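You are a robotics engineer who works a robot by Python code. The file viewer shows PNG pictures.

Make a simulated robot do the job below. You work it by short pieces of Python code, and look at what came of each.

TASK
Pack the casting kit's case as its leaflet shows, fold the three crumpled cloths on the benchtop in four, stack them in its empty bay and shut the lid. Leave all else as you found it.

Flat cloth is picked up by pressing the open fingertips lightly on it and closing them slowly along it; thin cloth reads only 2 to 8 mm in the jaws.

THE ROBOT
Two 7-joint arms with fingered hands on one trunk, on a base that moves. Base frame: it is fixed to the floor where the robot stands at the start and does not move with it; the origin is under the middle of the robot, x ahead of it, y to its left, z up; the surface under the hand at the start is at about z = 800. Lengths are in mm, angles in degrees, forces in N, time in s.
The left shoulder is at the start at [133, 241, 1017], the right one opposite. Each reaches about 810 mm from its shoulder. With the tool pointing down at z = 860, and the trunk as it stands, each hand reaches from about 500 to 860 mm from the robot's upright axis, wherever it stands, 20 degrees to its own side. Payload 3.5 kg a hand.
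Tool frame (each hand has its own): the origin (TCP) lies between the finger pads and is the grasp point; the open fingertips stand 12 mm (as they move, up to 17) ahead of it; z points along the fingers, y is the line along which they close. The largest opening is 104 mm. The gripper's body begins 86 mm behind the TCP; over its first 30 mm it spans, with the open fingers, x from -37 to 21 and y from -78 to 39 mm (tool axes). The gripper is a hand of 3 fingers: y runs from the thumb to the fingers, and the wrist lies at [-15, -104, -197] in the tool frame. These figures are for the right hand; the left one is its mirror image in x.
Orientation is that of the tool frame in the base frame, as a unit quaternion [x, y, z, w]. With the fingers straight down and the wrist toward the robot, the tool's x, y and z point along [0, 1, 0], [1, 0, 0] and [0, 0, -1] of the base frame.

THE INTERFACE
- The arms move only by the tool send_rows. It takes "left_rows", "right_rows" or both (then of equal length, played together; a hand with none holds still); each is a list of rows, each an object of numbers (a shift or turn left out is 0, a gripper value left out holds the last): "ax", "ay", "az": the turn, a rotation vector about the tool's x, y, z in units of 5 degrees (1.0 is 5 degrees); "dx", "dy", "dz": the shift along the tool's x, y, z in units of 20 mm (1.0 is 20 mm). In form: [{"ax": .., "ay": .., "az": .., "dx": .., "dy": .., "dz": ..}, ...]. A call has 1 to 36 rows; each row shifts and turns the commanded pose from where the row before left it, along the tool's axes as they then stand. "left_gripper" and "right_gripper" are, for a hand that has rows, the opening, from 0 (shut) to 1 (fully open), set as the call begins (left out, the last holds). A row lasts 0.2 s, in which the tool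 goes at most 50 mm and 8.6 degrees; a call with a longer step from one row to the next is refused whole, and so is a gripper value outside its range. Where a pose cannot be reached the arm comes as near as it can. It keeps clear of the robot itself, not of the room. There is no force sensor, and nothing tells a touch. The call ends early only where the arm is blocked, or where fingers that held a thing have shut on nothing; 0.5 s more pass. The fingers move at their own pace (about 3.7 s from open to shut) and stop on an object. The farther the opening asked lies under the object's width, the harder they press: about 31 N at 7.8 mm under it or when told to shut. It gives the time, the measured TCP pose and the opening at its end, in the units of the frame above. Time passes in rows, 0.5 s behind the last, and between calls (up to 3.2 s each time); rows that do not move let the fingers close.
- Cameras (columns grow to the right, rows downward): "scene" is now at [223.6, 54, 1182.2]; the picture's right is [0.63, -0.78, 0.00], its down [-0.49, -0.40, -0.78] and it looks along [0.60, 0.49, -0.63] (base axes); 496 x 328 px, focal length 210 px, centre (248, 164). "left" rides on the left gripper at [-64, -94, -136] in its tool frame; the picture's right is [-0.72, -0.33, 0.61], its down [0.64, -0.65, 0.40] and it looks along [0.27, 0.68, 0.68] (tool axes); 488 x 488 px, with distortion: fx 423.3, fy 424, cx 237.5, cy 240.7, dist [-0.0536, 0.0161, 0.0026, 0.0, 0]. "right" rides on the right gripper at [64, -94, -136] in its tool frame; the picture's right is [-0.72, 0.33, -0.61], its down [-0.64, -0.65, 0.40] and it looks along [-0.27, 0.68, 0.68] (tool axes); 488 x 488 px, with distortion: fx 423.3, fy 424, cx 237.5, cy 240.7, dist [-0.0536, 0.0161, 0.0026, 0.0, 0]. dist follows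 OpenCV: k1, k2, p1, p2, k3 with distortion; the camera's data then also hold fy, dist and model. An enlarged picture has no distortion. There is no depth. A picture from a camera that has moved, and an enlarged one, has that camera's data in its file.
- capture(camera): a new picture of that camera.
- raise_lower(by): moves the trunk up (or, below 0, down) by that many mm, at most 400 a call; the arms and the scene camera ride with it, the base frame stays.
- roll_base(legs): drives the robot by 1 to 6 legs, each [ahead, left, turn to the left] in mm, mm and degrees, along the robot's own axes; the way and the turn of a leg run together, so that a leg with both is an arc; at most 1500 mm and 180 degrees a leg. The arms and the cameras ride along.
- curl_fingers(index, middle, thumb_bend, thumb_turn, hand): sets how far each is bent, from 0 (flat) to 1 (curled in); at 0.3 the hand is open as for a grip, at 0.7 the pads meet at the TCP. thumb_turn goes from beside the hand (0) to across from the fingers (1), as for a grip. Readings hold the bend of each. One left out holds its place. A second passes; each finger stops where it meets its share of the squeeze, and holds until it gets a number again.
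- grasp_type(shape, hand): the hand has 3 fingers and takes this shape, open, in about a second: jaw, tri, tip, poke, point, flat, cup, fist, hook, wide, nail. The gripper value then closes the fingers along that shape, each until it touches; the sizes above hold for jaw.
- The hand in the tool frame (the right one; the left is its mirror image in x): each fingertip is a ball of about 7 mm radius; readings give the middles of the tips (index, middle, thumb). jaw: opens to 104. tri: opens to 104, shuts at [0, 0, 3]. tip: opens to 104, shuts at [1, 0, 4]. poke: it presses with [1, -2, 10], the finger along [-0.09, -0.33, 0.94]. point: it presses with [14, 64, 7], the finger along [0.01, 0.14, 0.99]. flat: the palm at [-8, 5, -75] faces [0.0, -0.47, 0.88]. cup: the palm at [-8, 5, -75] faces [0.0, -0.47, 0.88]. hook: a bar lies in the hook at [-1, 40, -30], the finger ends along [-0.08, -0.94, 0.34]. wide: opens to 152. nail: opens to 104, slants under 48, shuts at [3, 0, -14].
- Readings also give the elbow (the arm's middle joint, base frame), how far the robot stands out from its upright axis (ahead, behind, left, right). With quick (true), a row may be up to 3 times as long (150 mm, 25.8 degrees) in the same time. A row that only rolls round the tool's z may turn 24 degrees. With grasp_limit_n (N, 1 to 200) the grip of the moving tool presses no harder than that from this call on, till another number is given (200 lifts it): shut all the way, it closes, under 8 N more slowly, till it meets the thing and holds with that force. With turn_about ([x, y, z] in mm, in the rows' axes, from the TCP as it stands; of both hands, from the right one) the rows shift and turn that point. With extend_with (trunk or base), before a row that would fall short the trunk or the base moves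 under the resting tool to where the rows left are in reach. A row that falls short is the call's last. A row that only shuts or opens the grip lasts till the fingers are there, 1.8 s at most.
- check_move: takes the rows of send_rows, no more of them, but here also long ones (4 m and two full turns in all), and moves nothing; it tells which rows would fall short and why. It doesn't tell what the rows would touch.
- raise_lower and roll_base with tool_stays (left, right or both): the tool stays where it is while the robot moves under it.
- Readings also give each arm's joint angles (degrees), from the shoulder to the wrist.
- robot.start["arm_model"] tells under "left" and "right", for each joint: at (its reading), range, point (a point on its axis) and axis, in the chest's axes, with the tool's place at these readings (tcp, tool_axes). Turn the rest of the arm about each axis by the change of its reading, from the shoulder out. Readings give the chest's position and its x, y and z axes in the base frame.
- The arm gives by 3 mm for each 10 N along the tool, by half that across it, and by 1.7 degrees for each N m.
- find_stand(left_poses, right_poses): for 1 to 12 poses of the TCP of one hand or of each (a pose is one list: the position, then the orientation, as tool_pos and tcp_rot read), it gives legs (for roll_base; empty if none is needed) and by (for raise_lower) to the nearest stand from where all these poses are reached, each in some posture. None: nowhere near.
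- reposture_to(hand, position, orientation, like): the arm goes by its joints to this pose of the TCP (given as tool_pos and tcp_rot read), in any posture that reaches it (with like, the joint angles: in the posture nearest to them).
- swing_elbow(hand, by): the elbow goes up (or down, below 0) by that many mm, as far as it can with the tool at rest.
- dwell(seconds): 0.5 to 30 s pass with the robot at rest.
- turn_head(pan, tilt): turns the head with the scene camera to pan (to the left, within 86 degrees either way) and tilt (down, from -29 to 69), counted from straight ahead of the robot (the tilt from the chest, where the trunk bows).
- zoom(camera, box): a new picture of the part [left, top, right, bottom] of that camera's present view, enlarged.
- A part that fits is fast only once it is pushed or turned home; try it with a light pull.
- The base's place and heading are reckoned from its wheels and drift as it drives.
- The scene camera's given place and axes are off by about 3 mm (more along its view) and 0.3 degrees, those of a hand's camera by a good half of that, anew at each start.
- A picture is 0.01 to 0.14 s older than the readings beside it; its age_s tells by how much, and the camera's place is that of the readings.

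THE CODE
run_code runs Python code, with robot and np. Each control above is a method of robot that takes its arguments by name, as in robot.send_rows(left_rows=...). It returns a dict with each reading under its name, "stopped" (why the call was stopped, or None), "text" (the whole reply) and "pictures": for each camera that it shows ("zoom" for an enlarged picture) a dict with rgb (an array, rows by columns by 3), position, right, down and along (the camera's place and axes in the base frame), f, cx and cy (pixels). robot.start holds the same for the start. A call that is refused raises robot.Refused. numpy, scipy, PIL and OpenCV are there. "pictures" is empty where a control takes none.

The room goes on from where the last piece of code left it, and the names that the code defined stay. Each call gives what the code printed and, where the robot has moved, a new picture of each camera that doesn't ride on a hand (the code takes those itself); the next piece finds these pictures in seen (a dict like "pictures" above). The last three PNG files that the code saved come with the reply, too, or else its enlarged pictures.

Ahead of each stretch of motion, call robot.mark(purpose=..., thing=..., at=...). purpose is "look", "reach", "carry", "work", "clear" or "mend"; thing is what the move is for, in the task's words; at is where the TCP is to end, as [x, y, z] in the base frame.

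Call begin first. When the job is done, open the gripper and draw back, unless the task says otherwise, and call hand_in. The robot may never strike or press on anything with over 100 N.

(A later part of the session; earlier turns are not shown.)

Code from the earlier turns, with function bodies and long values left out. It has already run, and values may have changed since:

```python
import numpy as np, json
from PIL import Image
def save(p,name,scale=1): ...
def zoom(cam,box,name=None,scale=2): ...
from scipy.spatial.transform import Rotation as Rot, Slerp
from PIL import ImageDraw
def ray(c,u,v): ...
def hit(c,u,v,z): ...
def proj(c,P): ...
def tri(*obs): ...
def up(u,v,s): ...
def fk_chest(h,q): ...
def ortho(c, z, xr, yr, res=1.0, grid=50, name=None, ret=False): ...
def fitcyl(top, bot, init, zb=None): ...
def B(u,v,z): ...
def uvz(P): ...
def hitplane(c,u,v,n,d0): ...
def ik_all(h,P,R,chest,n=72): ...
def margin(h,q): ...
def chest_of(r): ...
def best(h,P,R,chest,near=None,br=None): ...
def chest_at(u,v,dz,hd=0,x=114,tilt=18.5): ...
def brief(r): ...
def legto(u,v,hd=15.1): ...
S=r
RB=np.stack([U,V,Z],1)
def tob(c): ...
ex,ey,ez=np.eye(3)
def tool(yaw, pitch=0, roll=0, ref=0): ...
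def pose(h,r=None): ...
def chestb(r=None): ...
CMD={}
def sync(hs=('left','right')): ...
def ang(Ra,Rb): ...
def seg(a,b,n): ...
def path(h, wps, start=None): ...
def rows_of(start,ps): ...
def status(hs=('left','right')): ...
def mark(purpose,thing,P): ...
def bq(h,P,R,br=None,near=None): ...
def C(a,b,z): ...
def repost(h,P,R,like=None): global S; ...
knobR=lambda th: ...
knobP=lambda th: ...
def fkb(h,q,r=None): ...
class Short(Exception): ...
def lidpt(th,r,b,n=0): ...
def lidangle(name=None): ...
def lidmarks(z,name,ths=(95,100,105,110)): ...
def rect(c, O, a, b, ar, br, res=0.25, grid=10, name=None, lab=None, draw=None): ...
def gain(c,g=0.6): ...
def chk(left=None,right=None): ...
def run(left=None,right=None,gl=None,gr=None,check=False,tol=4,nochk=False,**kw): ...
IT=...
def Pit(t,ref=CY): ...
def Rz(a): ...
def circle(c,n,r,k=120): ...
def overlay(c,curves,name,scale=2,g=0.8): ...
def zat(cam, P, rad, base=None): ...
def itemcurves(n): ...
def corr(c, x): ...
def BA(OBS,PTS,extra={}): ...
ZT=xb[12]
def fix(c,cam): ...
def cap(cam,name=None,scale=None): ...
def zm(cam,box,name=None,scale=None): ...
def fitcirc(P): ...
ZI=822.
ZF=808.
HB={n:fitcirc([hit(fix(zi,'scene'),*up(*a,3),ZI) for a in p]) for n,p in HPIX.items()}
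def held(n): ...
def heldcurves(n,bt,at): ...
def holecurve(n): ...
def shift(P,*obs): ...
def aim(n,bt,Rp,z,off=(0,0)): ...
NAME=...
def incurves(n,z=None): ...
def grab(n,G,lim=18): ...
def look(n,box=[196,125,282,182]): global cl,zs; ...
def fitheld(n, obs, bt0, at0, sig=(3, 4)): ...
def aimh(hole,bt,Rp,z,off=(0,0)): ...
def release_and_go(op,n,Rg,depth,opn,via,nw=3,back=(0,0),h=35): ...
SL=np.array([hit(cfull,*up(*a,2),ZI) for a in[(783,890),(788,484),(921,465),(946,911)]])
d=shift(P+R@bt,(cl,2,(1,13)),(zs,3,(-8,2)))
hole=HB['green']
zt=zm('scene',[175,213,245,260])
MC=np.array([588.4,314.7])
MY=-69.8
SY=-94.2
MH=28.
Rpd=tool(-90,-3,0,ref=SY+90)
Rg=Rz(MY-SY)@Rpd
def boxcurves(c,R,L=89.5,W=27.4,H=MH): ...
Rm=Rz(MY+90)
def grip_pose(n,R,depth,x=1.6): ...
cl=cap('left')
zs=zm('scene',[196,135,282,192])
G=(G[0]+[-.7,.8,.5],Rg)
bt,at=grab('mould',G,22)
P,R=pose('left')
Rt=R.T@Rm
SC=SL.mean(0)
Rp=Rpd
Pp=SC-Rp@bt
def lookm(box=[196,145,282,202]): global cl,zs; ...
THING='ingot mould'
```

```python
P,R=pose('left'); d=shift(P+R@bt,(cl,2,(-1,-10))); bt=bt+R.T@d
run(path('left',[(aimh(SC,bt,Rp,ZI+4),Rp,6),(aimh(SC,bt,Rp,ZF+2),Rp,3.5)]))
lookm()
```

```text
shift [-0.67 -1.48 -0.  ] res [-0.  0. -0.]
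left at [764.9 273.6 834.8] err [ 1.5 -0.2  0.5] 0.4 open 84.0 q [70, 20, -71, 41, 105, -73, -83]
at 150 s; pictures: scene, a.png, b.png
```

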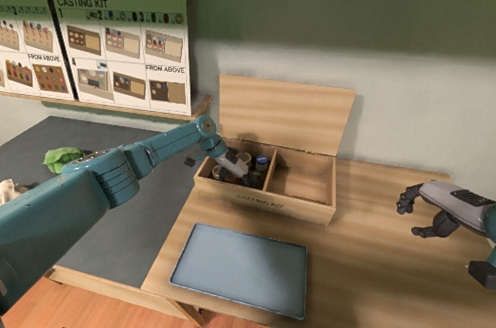

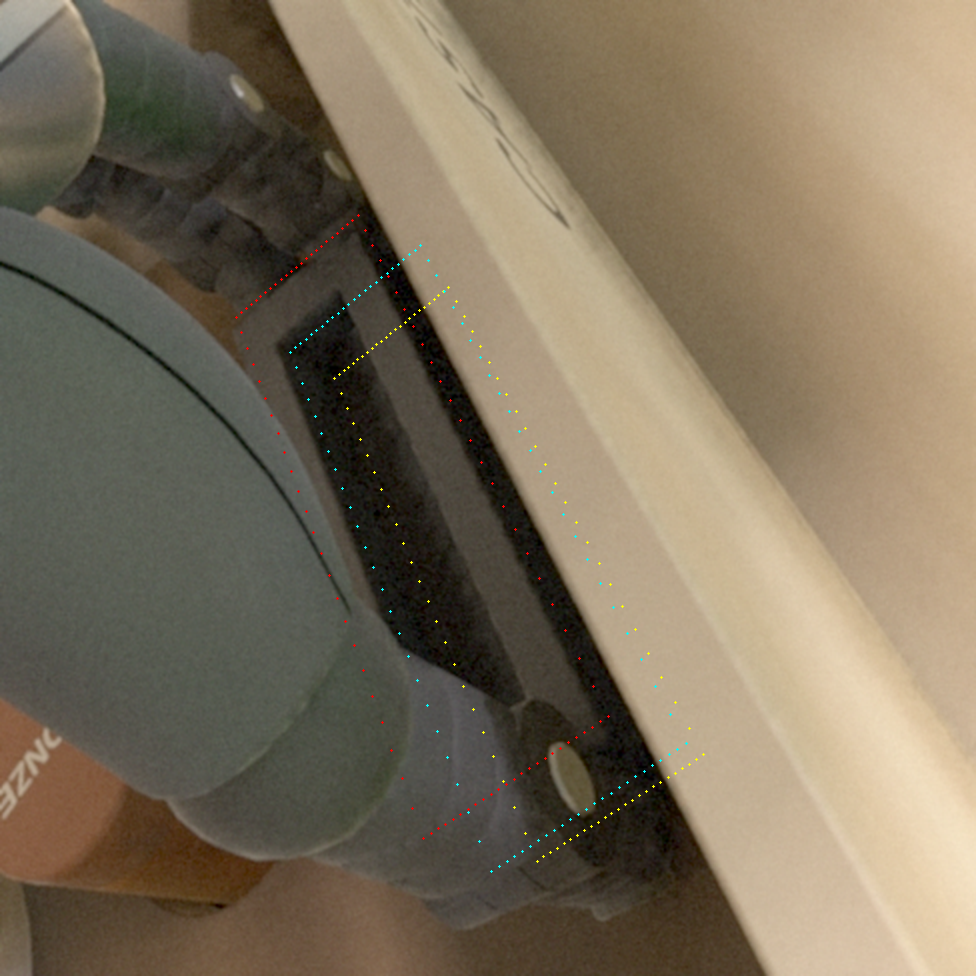

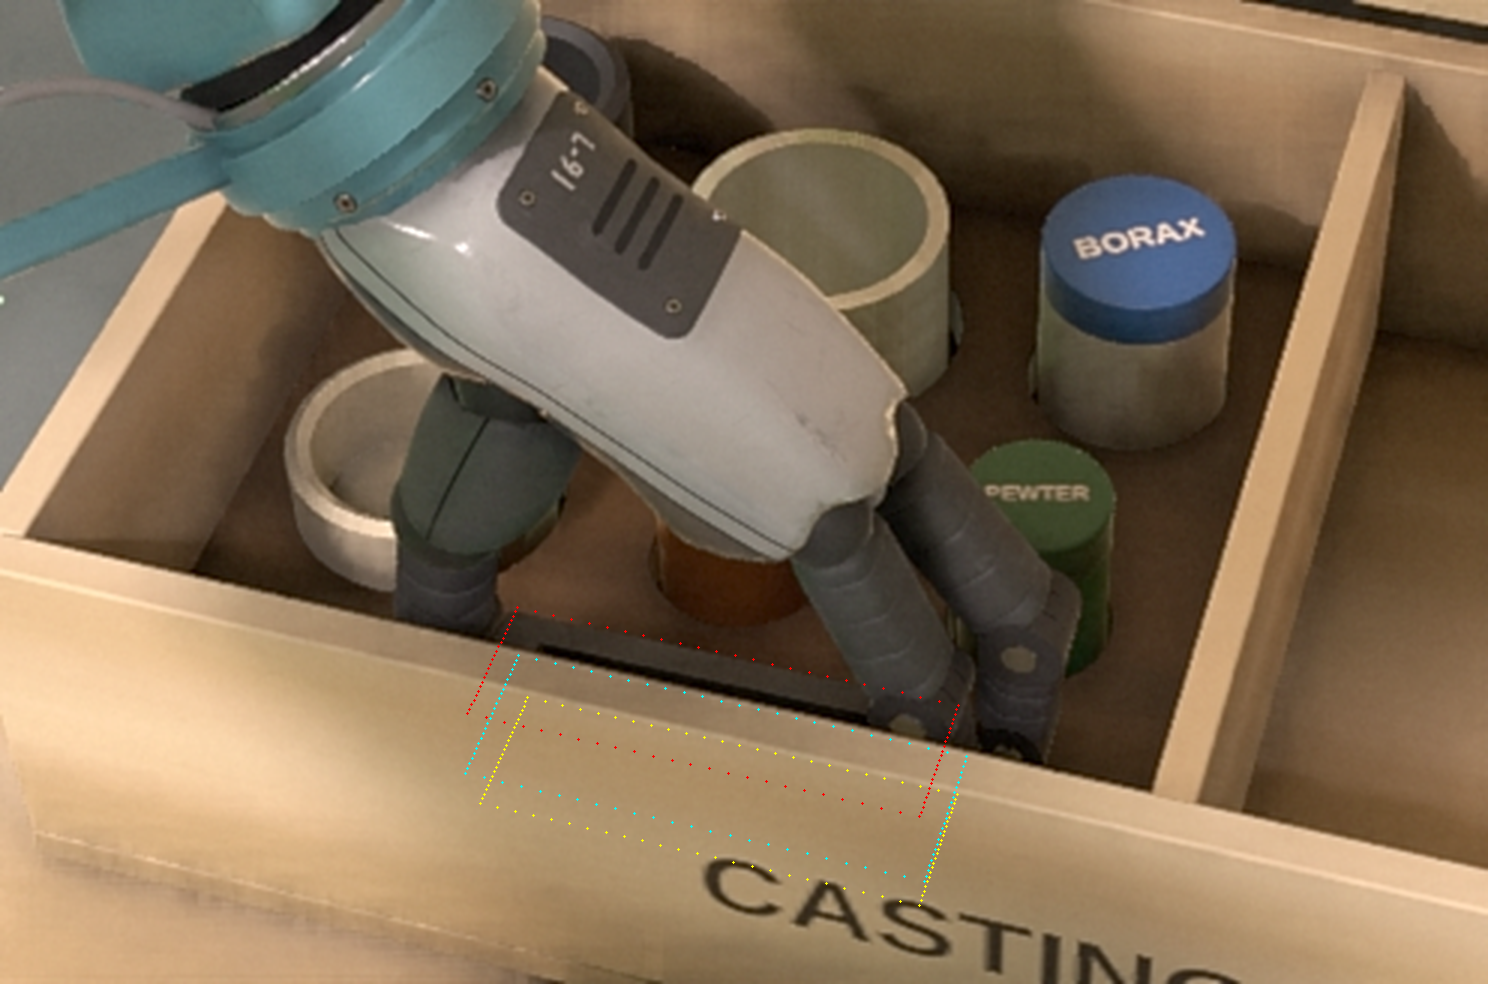

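```python
P,R=CMD['left']; mark('clear',THING,P+[0,0,90])
run([CMD['left']]*3+path('left',[(P+[0,0,24],R,8),((P[0],P[1]+5,925),R,25)]),gl=99)
cl=cap('left'); overlay(cl,boxcurves(np.array([*SC[:2],ZF]),Rz(SY+90))[:1],'a.png',g=.6)
zs=zm('scene',[196,135,282,192]); overlay(zs,boxcurves(np.array([*SC[:2],ZF]),Rz(SY+90))[:1],'b.png',3)
print(S['text'])
```

```text
left at [764.5 279.3 925.2] err [1.1 0.5 0.2] 0.4 open 100.1 q [78, 27, -72, 56, 107, -77, -71]
clock: 153.8
left_tool_pos: [665.3, 468.8, 925.2]
left_tcp_rot: [0.995, 0.098, -0.025, 0.002]
left_opening: 100.1
left_shape: jaw
left_bend: [0.31, 0.32, 0.31, 0.97]
left_fingertips: [[-6.4, 57.3, 3.2], [11.2, 57.8, 4.0], [-0.3, -58.2, 1.9]]
left_joint angles: [77.7, 27.2, -71.9, 56.0, 106.8, -77.3, -71.1]
left_elbow: [392.0, 604.0, 1140.0]
right_tool_pos: [632.1, 45.2, 1014.0]
right_tcp_rot: [0.469, 0.878, 0.065, 0.065]
right_opening: 24.7
right_shape: jaw
right_bend: [0.6, 0.59, 0.6, 1.0]
right_fingertips: [[5.9, 19.4, 3.8], [-11.6, 19.5, 4.5], [-0.1, -20.7, 2.9]]
right_joint angles: [51.8, 78.0, -50.6, 143.8, 44.3, -63.0, 50.5]
right_elbow: [433.0, -301.0, 1175.0]
left joints allow a turn about the tool's z of: [20.0, -210.0]
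trunk travel left (down, up): [-318.0, 436.0]
robot x, y, heading: [167.7, 176.9, 15.1]
stands out: [640.0, 240.0, 430.0, 600.0]
chest position: [205.2, 187.3, 1224.0]
chest axes: [[0.9592, 0.259, -0.1133], [-0.2607, 0.9654, 0.0], [0.1094, 0.0295, 0.9936]]
head pan, tilt: [12.0, 45.0]
at 154 s; pictures: scene, a.png, b.png
```

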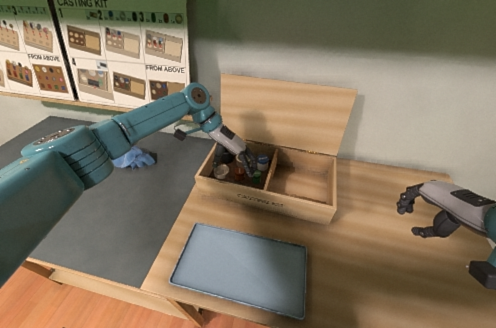

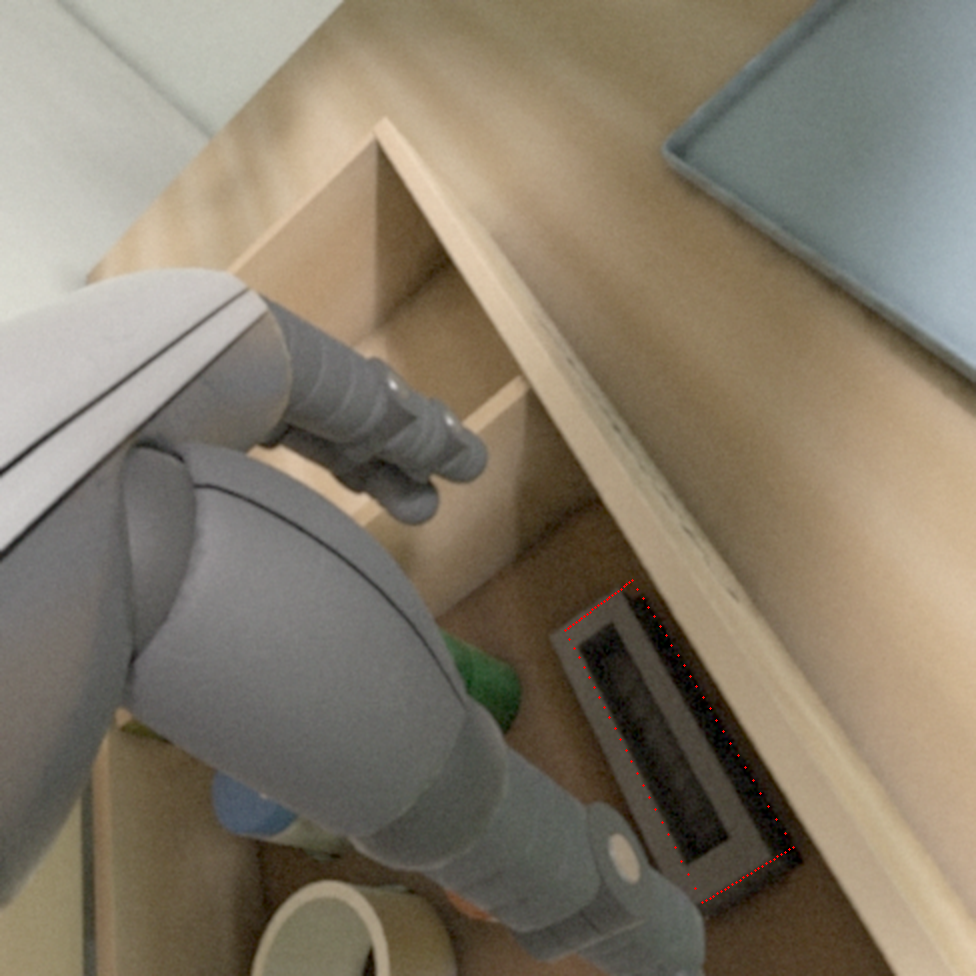

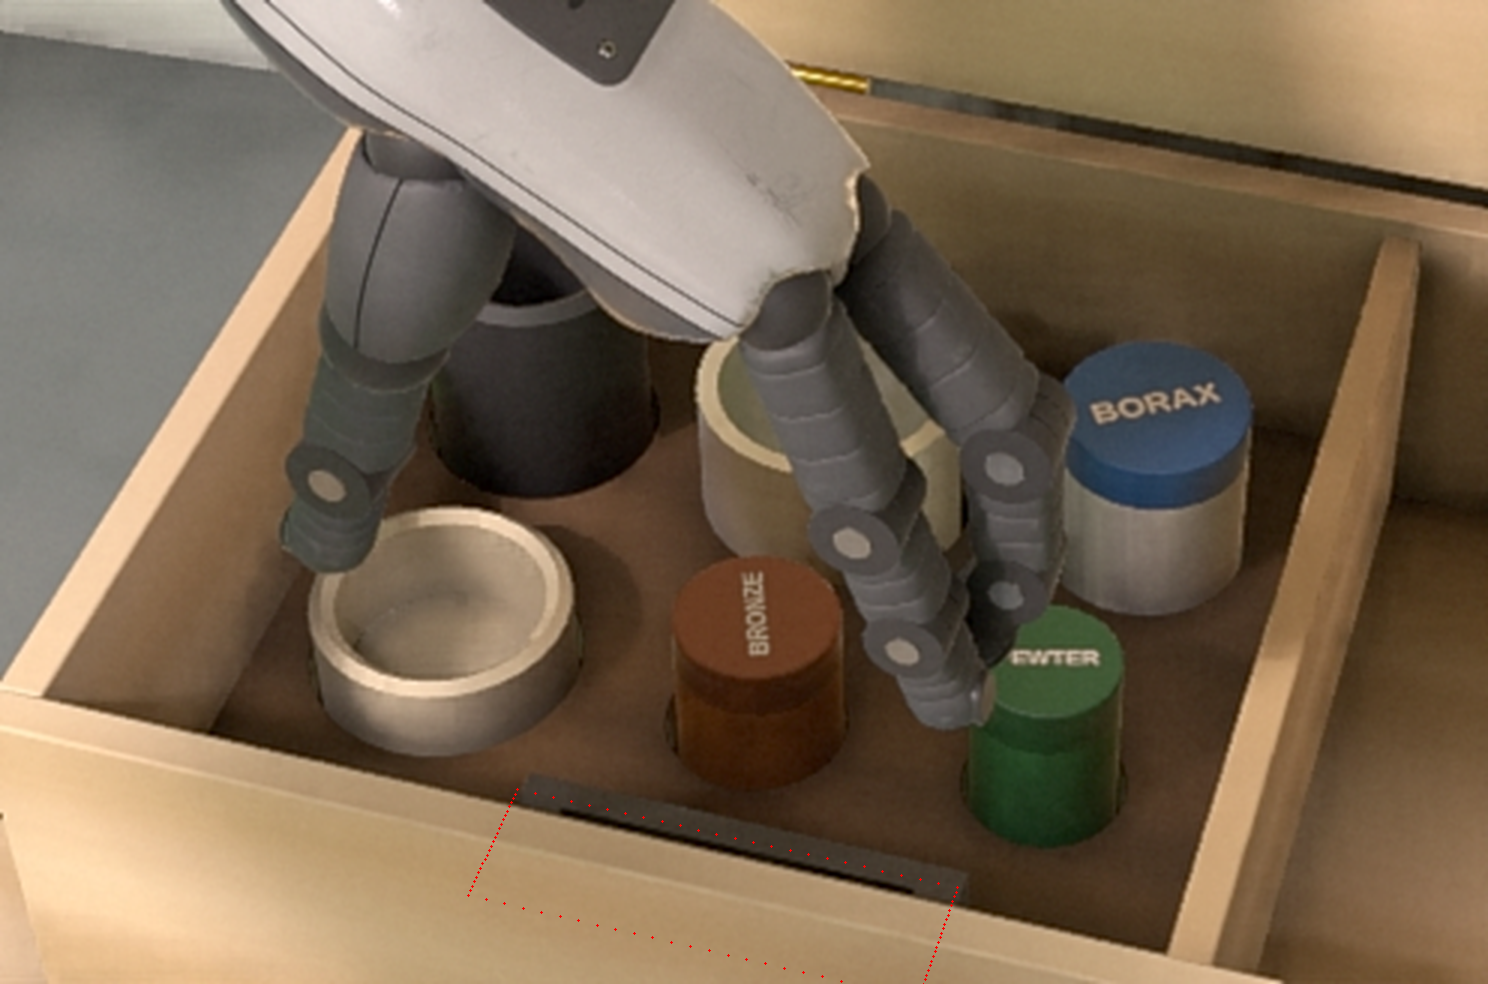

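```python
print(tri((cl,*up(550,637,2)),(zs,*up(966,876,3))))
print([hit(cl,*up(*a,2),836) for a in[(550,637),(620,586),(773,858)]],[hit(zs,*up(*a,3),836) for a in[(530,774),(966,876)]])
zc3=zm('scene',[185,125,345,230],'a.png')
print(robot.find_stand(left_poses=[[*(RB@np.array([600,1000,810.])),*Rot.from_matrix(RB@tool(-30)).as_quat()]])['text'])
```

```text
(array([780.7 , 225.04, 835.19]), [1.0, 1.0])
[array([781.33, 224.8 , 836.  ]), array([752.76, 227.17, 836.  ]), array([760.77, 317.02, 836.  ])] [array([786.7 , 314.33, 836.  ]), array([778.93, 225.28, 836.  ])]
legs: [[0.0, 300.0, 0.0]]
by: -100.0
at 154 s; pictures: scene, a.png
```

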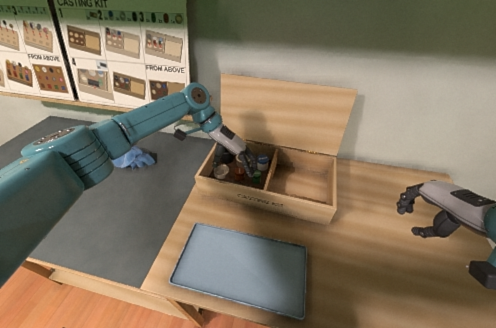

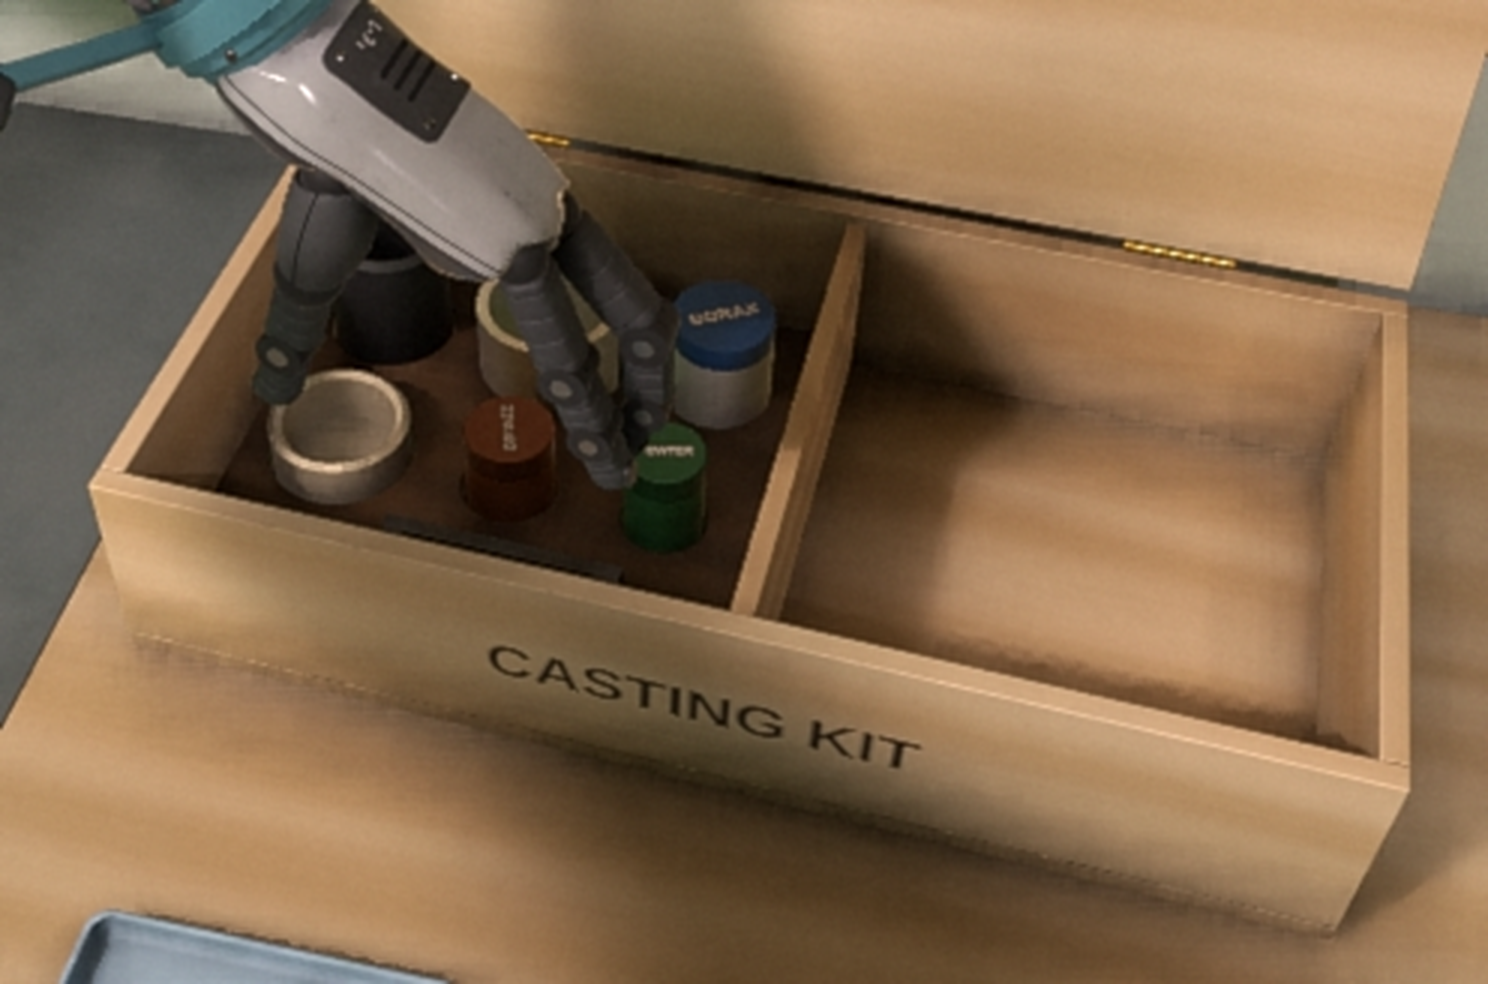

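```python
print('case',[hit(zc3,*up(*a,3),887.5) for a in[(89,485),(1409,792),(1408,303)]]); BAY0=np.array([hit(zc3,*up(*a,3),887.5) for a in[(778,620),(1380,759),(1383,312),(865,228)]]); print(BAY0)
mark('reach','blue cloth',(610,960,985))
run(path('left',[((720,330,960),tool(-75,0),35),((635,490,985),tool(-40,0),40)]),gl=60)
leg=legto(188,620); print(leg)
S=robot.roll_base(legs=[leg]); print(S['stopped'],uvz([*S['robot x, y, heading'][:2],0]),S['robot x, y, heading'])
S=robot.turn_head(pan=10,tilt=52); sync()
sc=cap('scene','a.png'); status()
```

```text
case [array([737.26, 400.14, 887.5 ]), array([703.17, -23.35, 887.5 ]), array([918.95, -40.35, 887.5 ])]
[[728.02 165.71 887.5 ]
 [713.19 -15.9  887.5 ]
 [912.15 -31.03 887.5 ]
 [920.47 159.05 887.5 ]]
left at [634.4 489.1 984.3] err [-0.6 -0.9 -0.7] 0.4 open 60.0 q [65, 88, -66, 115, 96, -48, -17]
[-19.993007777330494, 492.8944976968373, 0.0]
None [187.44 607.55   0.  ] [22.7, 635.4, 15.5]
left at [612.8 972.5 984.1] err [0. 0. 0.] 0.0 open 60.0 q [65, 88, -66, 115, 96, -48, -17]
right at [ 602.3  362.1 1014. ] err [0. 0. 0.] 0.0 open 24.7 q [52, 78, -51, 144, 44, -63, 50]
at 160 s; pictures: scene, a.png
```

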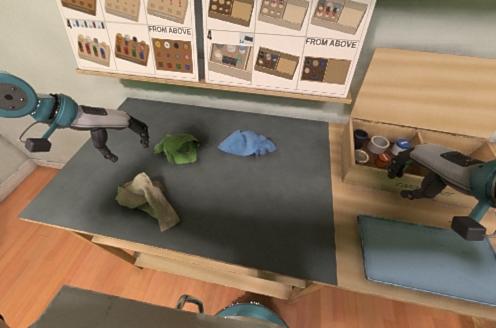

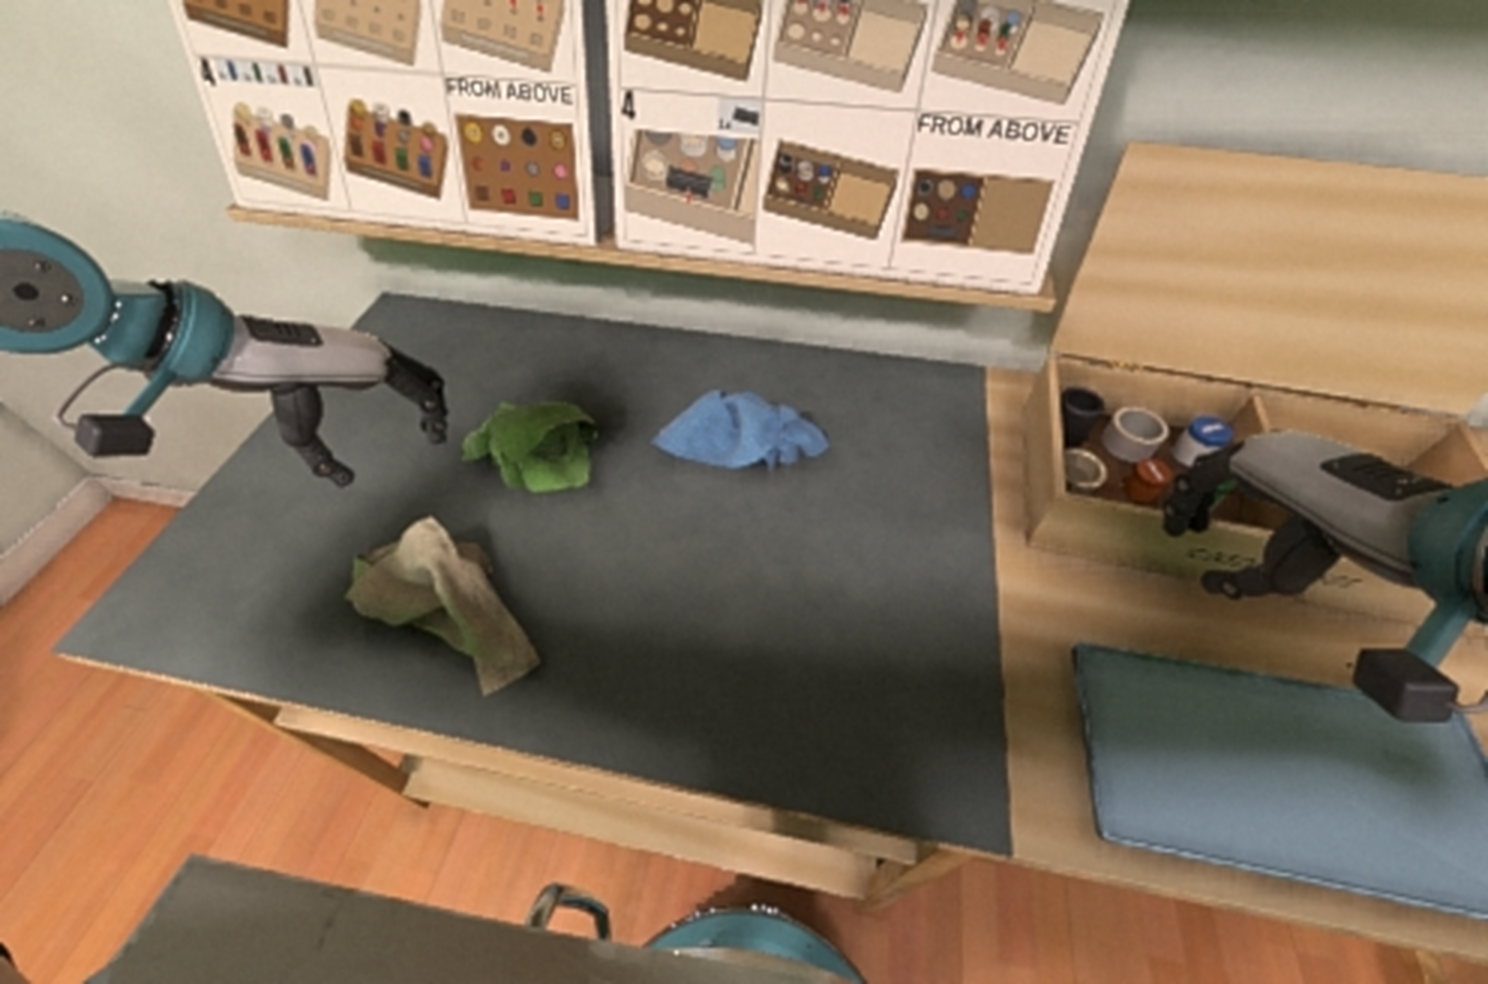

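```python
zf=zm('scene',[150,265,290,328]); save(gain(zf,.7),'a.png',2)
for z in(0,100,200,300,600,900): print(z,hit(sc,*up(570,890,3),z),hit(sc,*up(755,908,3),z))
zb=zm('scene',[205,115,290,171]); save(gain(zb,.9),'b.png',3)
zw=zm('scene',[95,165,205,238]); save(gain(zw,.7),'c.png',3)
print([hit(sc,*up(*a,3),800) for a in[(57,651),(1010,855),(986,367),(385,293)]])
```

```text
0 [398.39 970.89   0.  ] [430.56 629.04   0.  ]
100 [392.72 945.55 100.  ] [422.54 628.62 100.  ]
200 [387.05 920.22 200.  ] [414.53 628.2  200.  ]
300 [381.38 894.88 300.  ] [406.51 627.78 300.  ]
600 [364.37 818.88 600.  ] [382.47 626.52 600.  ]
900 [347.36 742.87 900.  ] [358.42 625.26 900.  ]
[array([ 454.04, 1323.45,  800.  ]), array([436.46, 432.33, 800.  ]), array([1028.26,  418.55,  800.  ]), array([1045.6 , 1313.36,  800.  ])]
at 160 s; pictures: a.png, b.png, c.png
```

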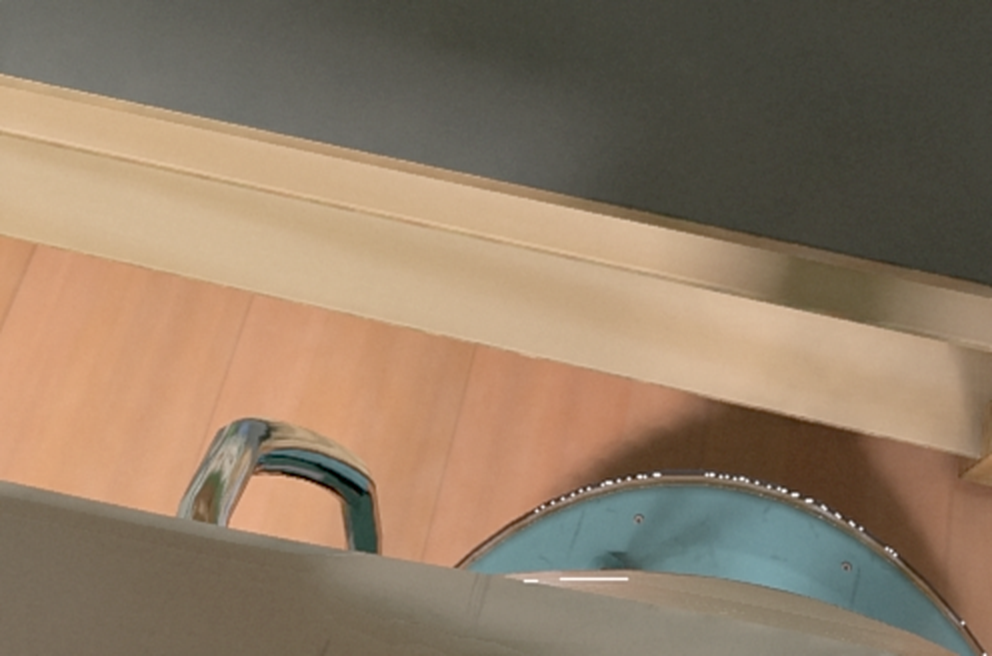

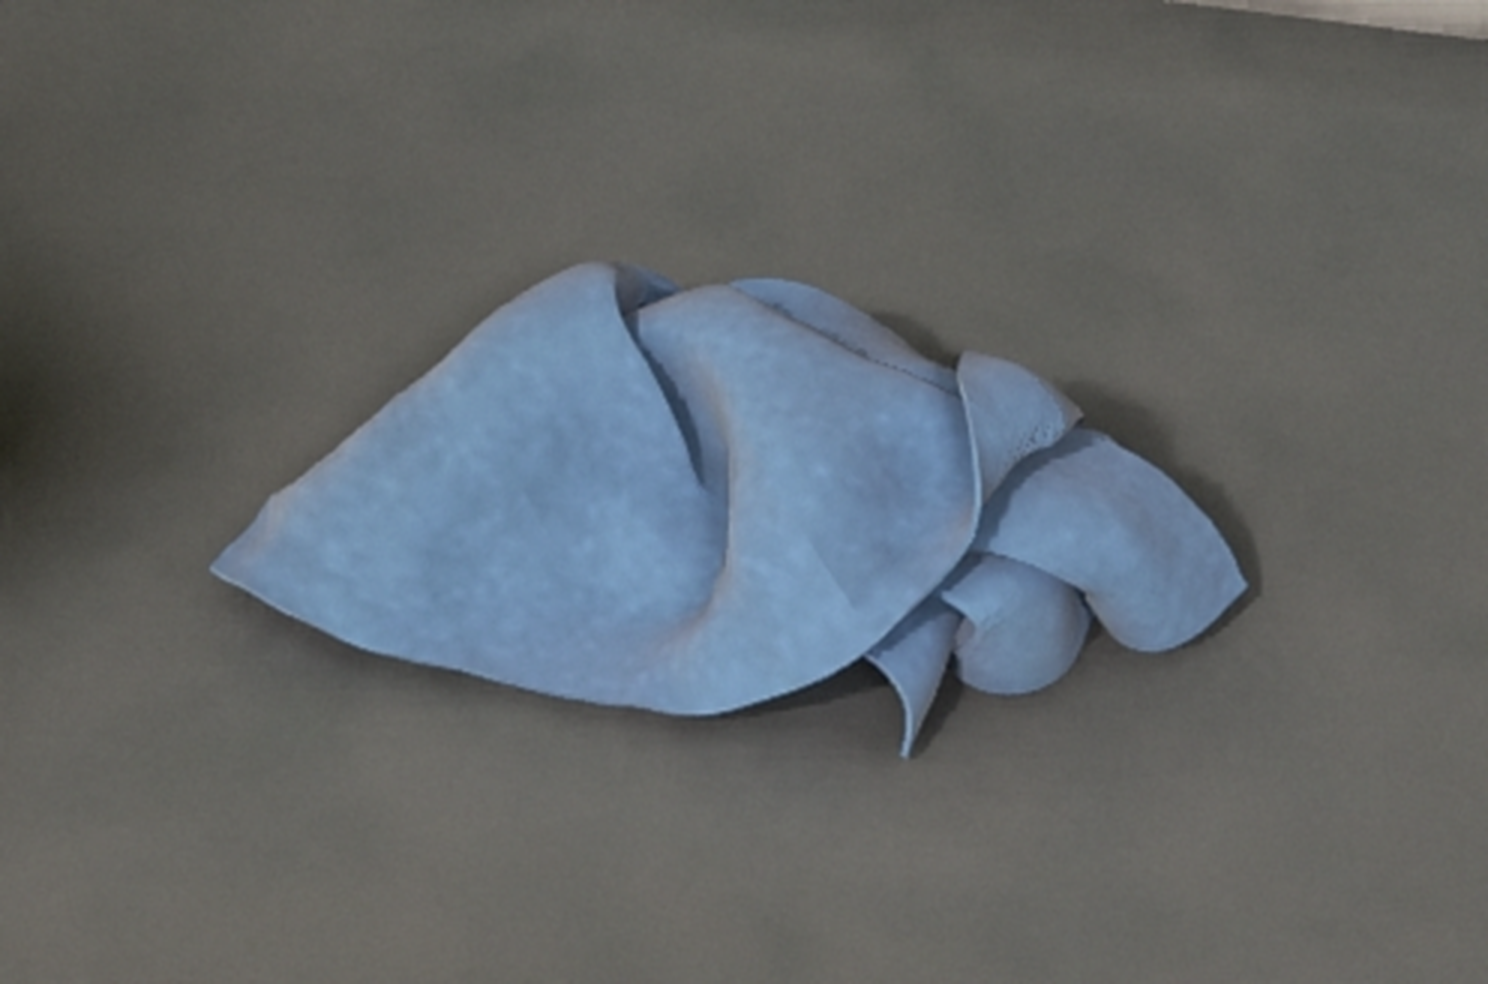

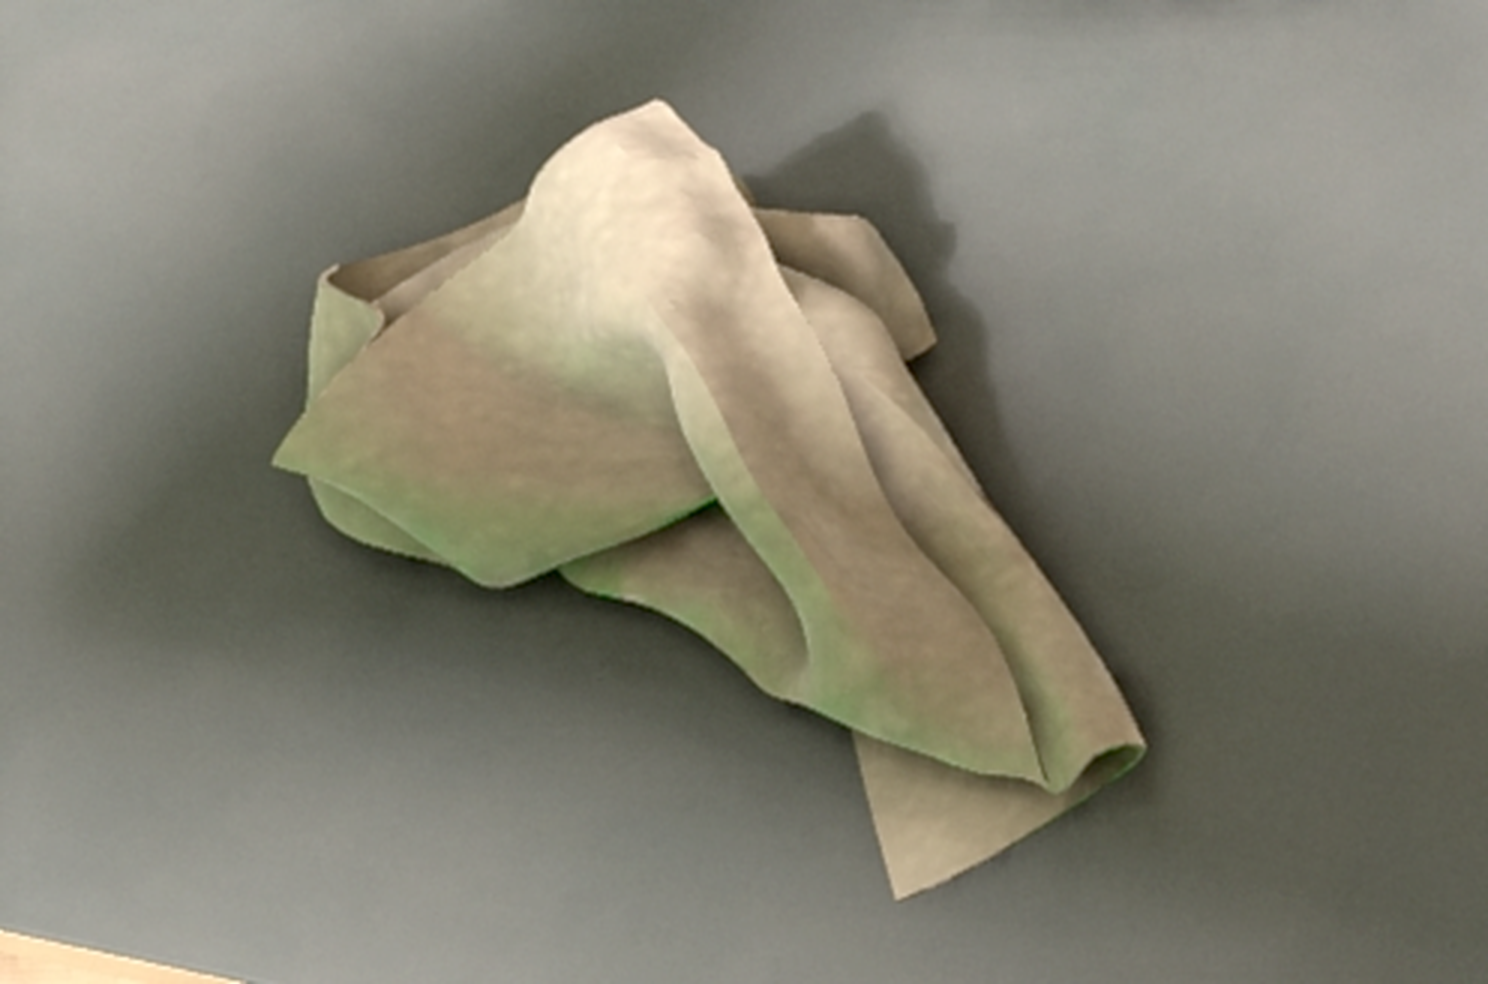

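```python
zg=zm('scene',[140,122,215,172]); save(gain(zg,.7),'a.png',3)
cl=cap('left','b.png')
zlb=zat('left',np.array([830,730,815.]),120); save(gain(zlb,.8),'c.png',2)
```

```text
at 160 s; pictures: a.png, b.png, c.png
```

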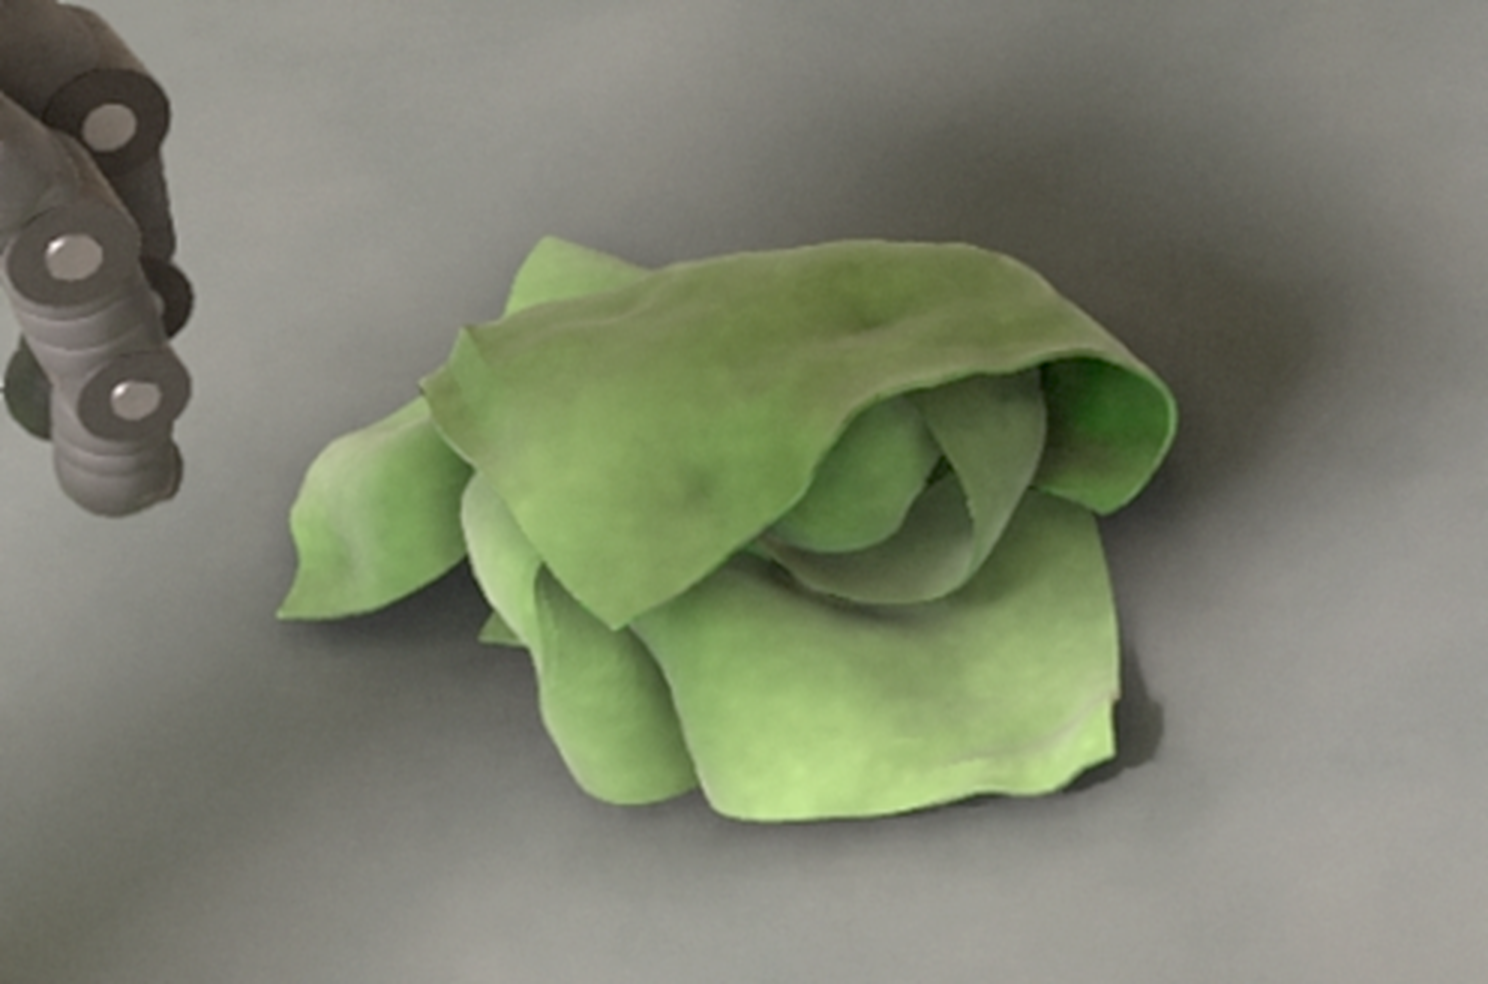

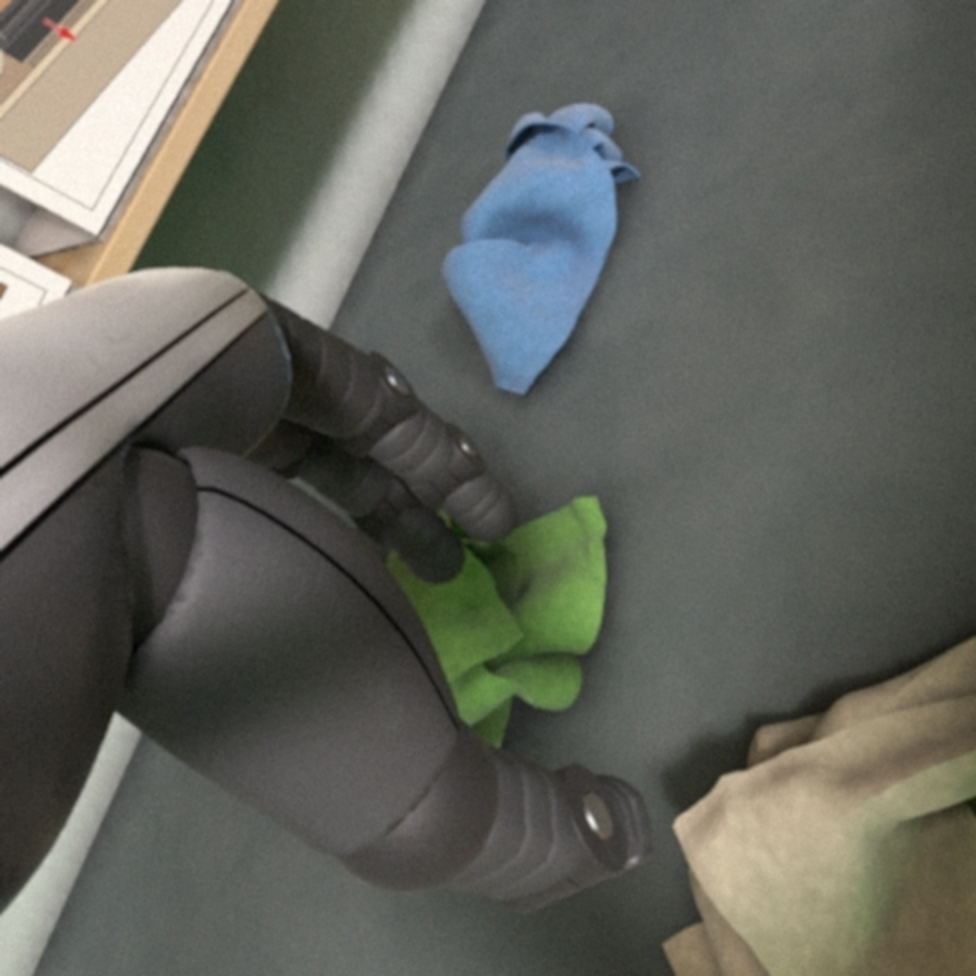

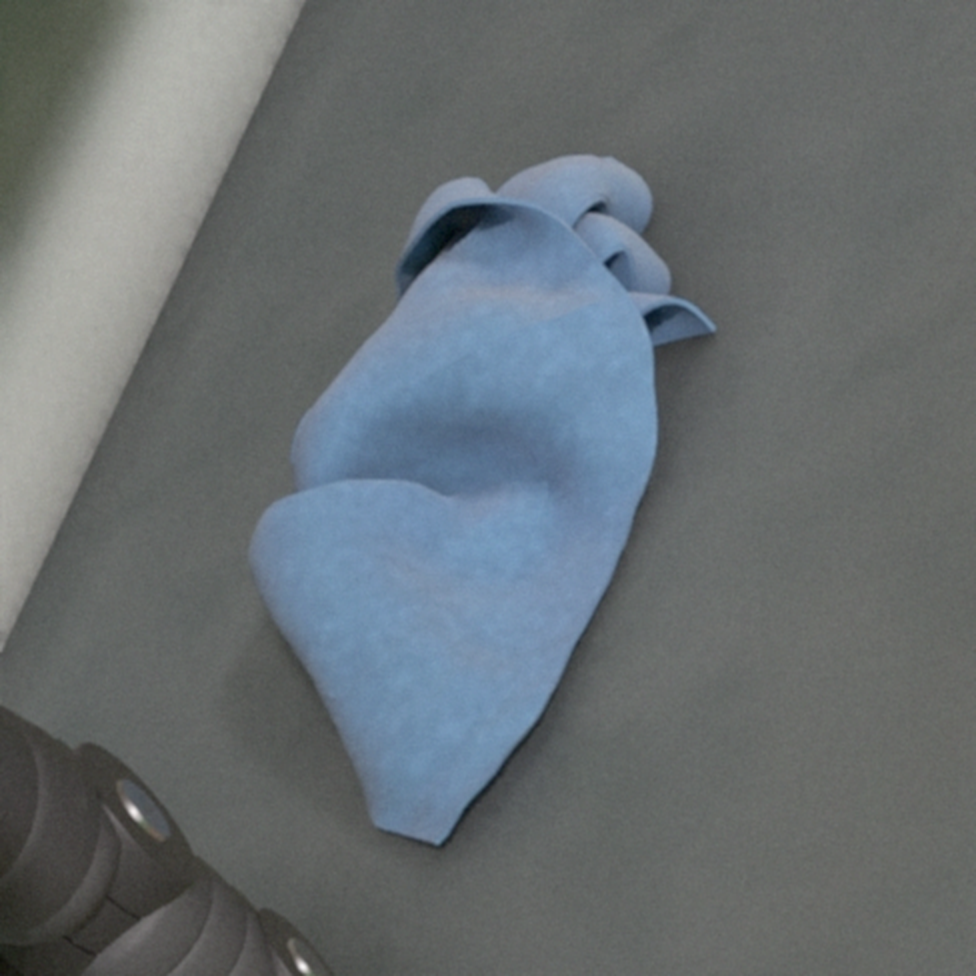

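```python
for n,a,b in [('A',(210,570),(441,846)),('A2',(272,496),(375,826)),('front',(905,757),(716,331)),('right',(1246,585),(610,155)),('small',(943,597),(622,250)),('peakL',(600,263),(252,535)),('arch',(962,360),(440,215))]:
    print(n,tri((zb,*up(*a,3)),(zlb,*up(*b,2))))
print('edge',[hit(zb,*up(*a,3),z).round() for a,z in[((210,570),805),((360,647),802),((690,715),805),((865,657),820),((975,530),835),((962,360),840),((1082,417),815)]])
for n,a,b in [('g top corner',(620,630),(523,639)),('g left',(277,617),(499,748)),('g right',(1113,752),(597,496))]:
    print(n,tri((zg,*up(*a,3)),(cl,*up(*b,2))))
print('w',tri((zw,*up(657,99,3)),(cl,*up(672,825,2))),hit(zw,*up(897,900,3),802),hit(zw,*up(272,462,3),815),hit(zw,*up(936,343,3),802))
print('shelf',[hit(sc,*up(*a,3),1005) for a in[(228,208),(1052,298)]])
```

```text
A (array([807.08, 825.67, 808.83]), [0.2, 0.2])
A2 (array([832.83, 819.51, 806.1 ]), [0.3, 0.3])
front (array([788.02, 677.4 , 801.89]), [0.2, 0.2])
right (array([840.57, 614.53, 808.29]), [0.1, 0.1])
small (array([802.8 , 673.02, 830.94]), [2.5, 2.5])
peakL (array([875.98, 756.25, 842.84]), [0.2, 0.2])
arch (array([841.08, 675.63, 857.45]), [3.0, 3.0])
edge [array([811., 827., 805.]), array([798., 792., 802.]), array([789., 721., 805.]), array([797., 687., 820.]), array([821., 669., 835.]), array([863., 678., 840.]), array([876., 653., 815.])]
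g top corner (array([723.4 , 955.49, 842.94]), [0.0, 0.0])
g left (array([700.17, 998.25, 863.87]), [0.2, 0.2])
g right (array([734.82, 878.84, 812.6 ]), [0.0, 0.0])
w (array([629.05, 999.44, 858.12]), [0.2, 0.2]) [483.68 896.46 802.  ] [ 548.19 1067.98  815.  ] [608.7  943.23 802.  ]
shelf [array([ 906.36, 1328.64, 1005.  ]), array([ 888.18,  423.5 , 1005.  ])]
at 160 s; pictures: none, as the robot has not moved
```

```python
def dirv(a): a=np.radians(a); return np.array([np.cos(a),np.sin(a),0])
ZM=800.
A=np.array([807.,825.7,0]); Rg=tool(-45); Gp=A+dirv(-52)*9-Rg[:,0]*1.5; Gp[2]=ZM+11
mark('reach','blue cloth',Gp)
pl=path('left',[((760,860,915),Rg,40),(Gp+[0,0,28],Rg,25)])
print(chk(pl+path('left',[(Gp,Rg),(Gp+[-20,0,60],Rg),((680,760,1050),tool(-45,15)),((640,720,1150),tool(-45,35))],pl[-1])))
run(pl,gl=32)
def tips(h):
    P,R=pose(h); return np.array([P+R@np.array(t) for t in S[h+'_fingertips']])
def marks(c,pts,name,scale=None,g=.8):
    scale=scale or (3 if c['rgb'].shape[1]==496 else 2)
    im=Image.fromarray(gain(c,g)['rgb']); im=im.resize((im.width*scale,im.height*scale),Image.LANCZOS); d=ImageDraw.Draw(im)
    for P in pts:
        u,v=np.nan_to_num((proj(c,P)+.5)*scale,nan=-99); d.line([u-7,v,u+7,v],fill='red',width=1); d.line([u,v-7,u,v+7],fill='red',width=1)
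    im.save(name)
T=tips('left'); T[:,2]=801
cl=zat('left',Gp,80); marks(cl,T,'a.png')
```

```text
(True, '22 rows: every row is in reach')
left at [811.6 817.7 839.3] err [0.2 0.2 0.3] 0.3 open 31.2 q [67, 31, -70, 56, 86, -46, -32]
at 163 s; pictures: scene, a.png
```

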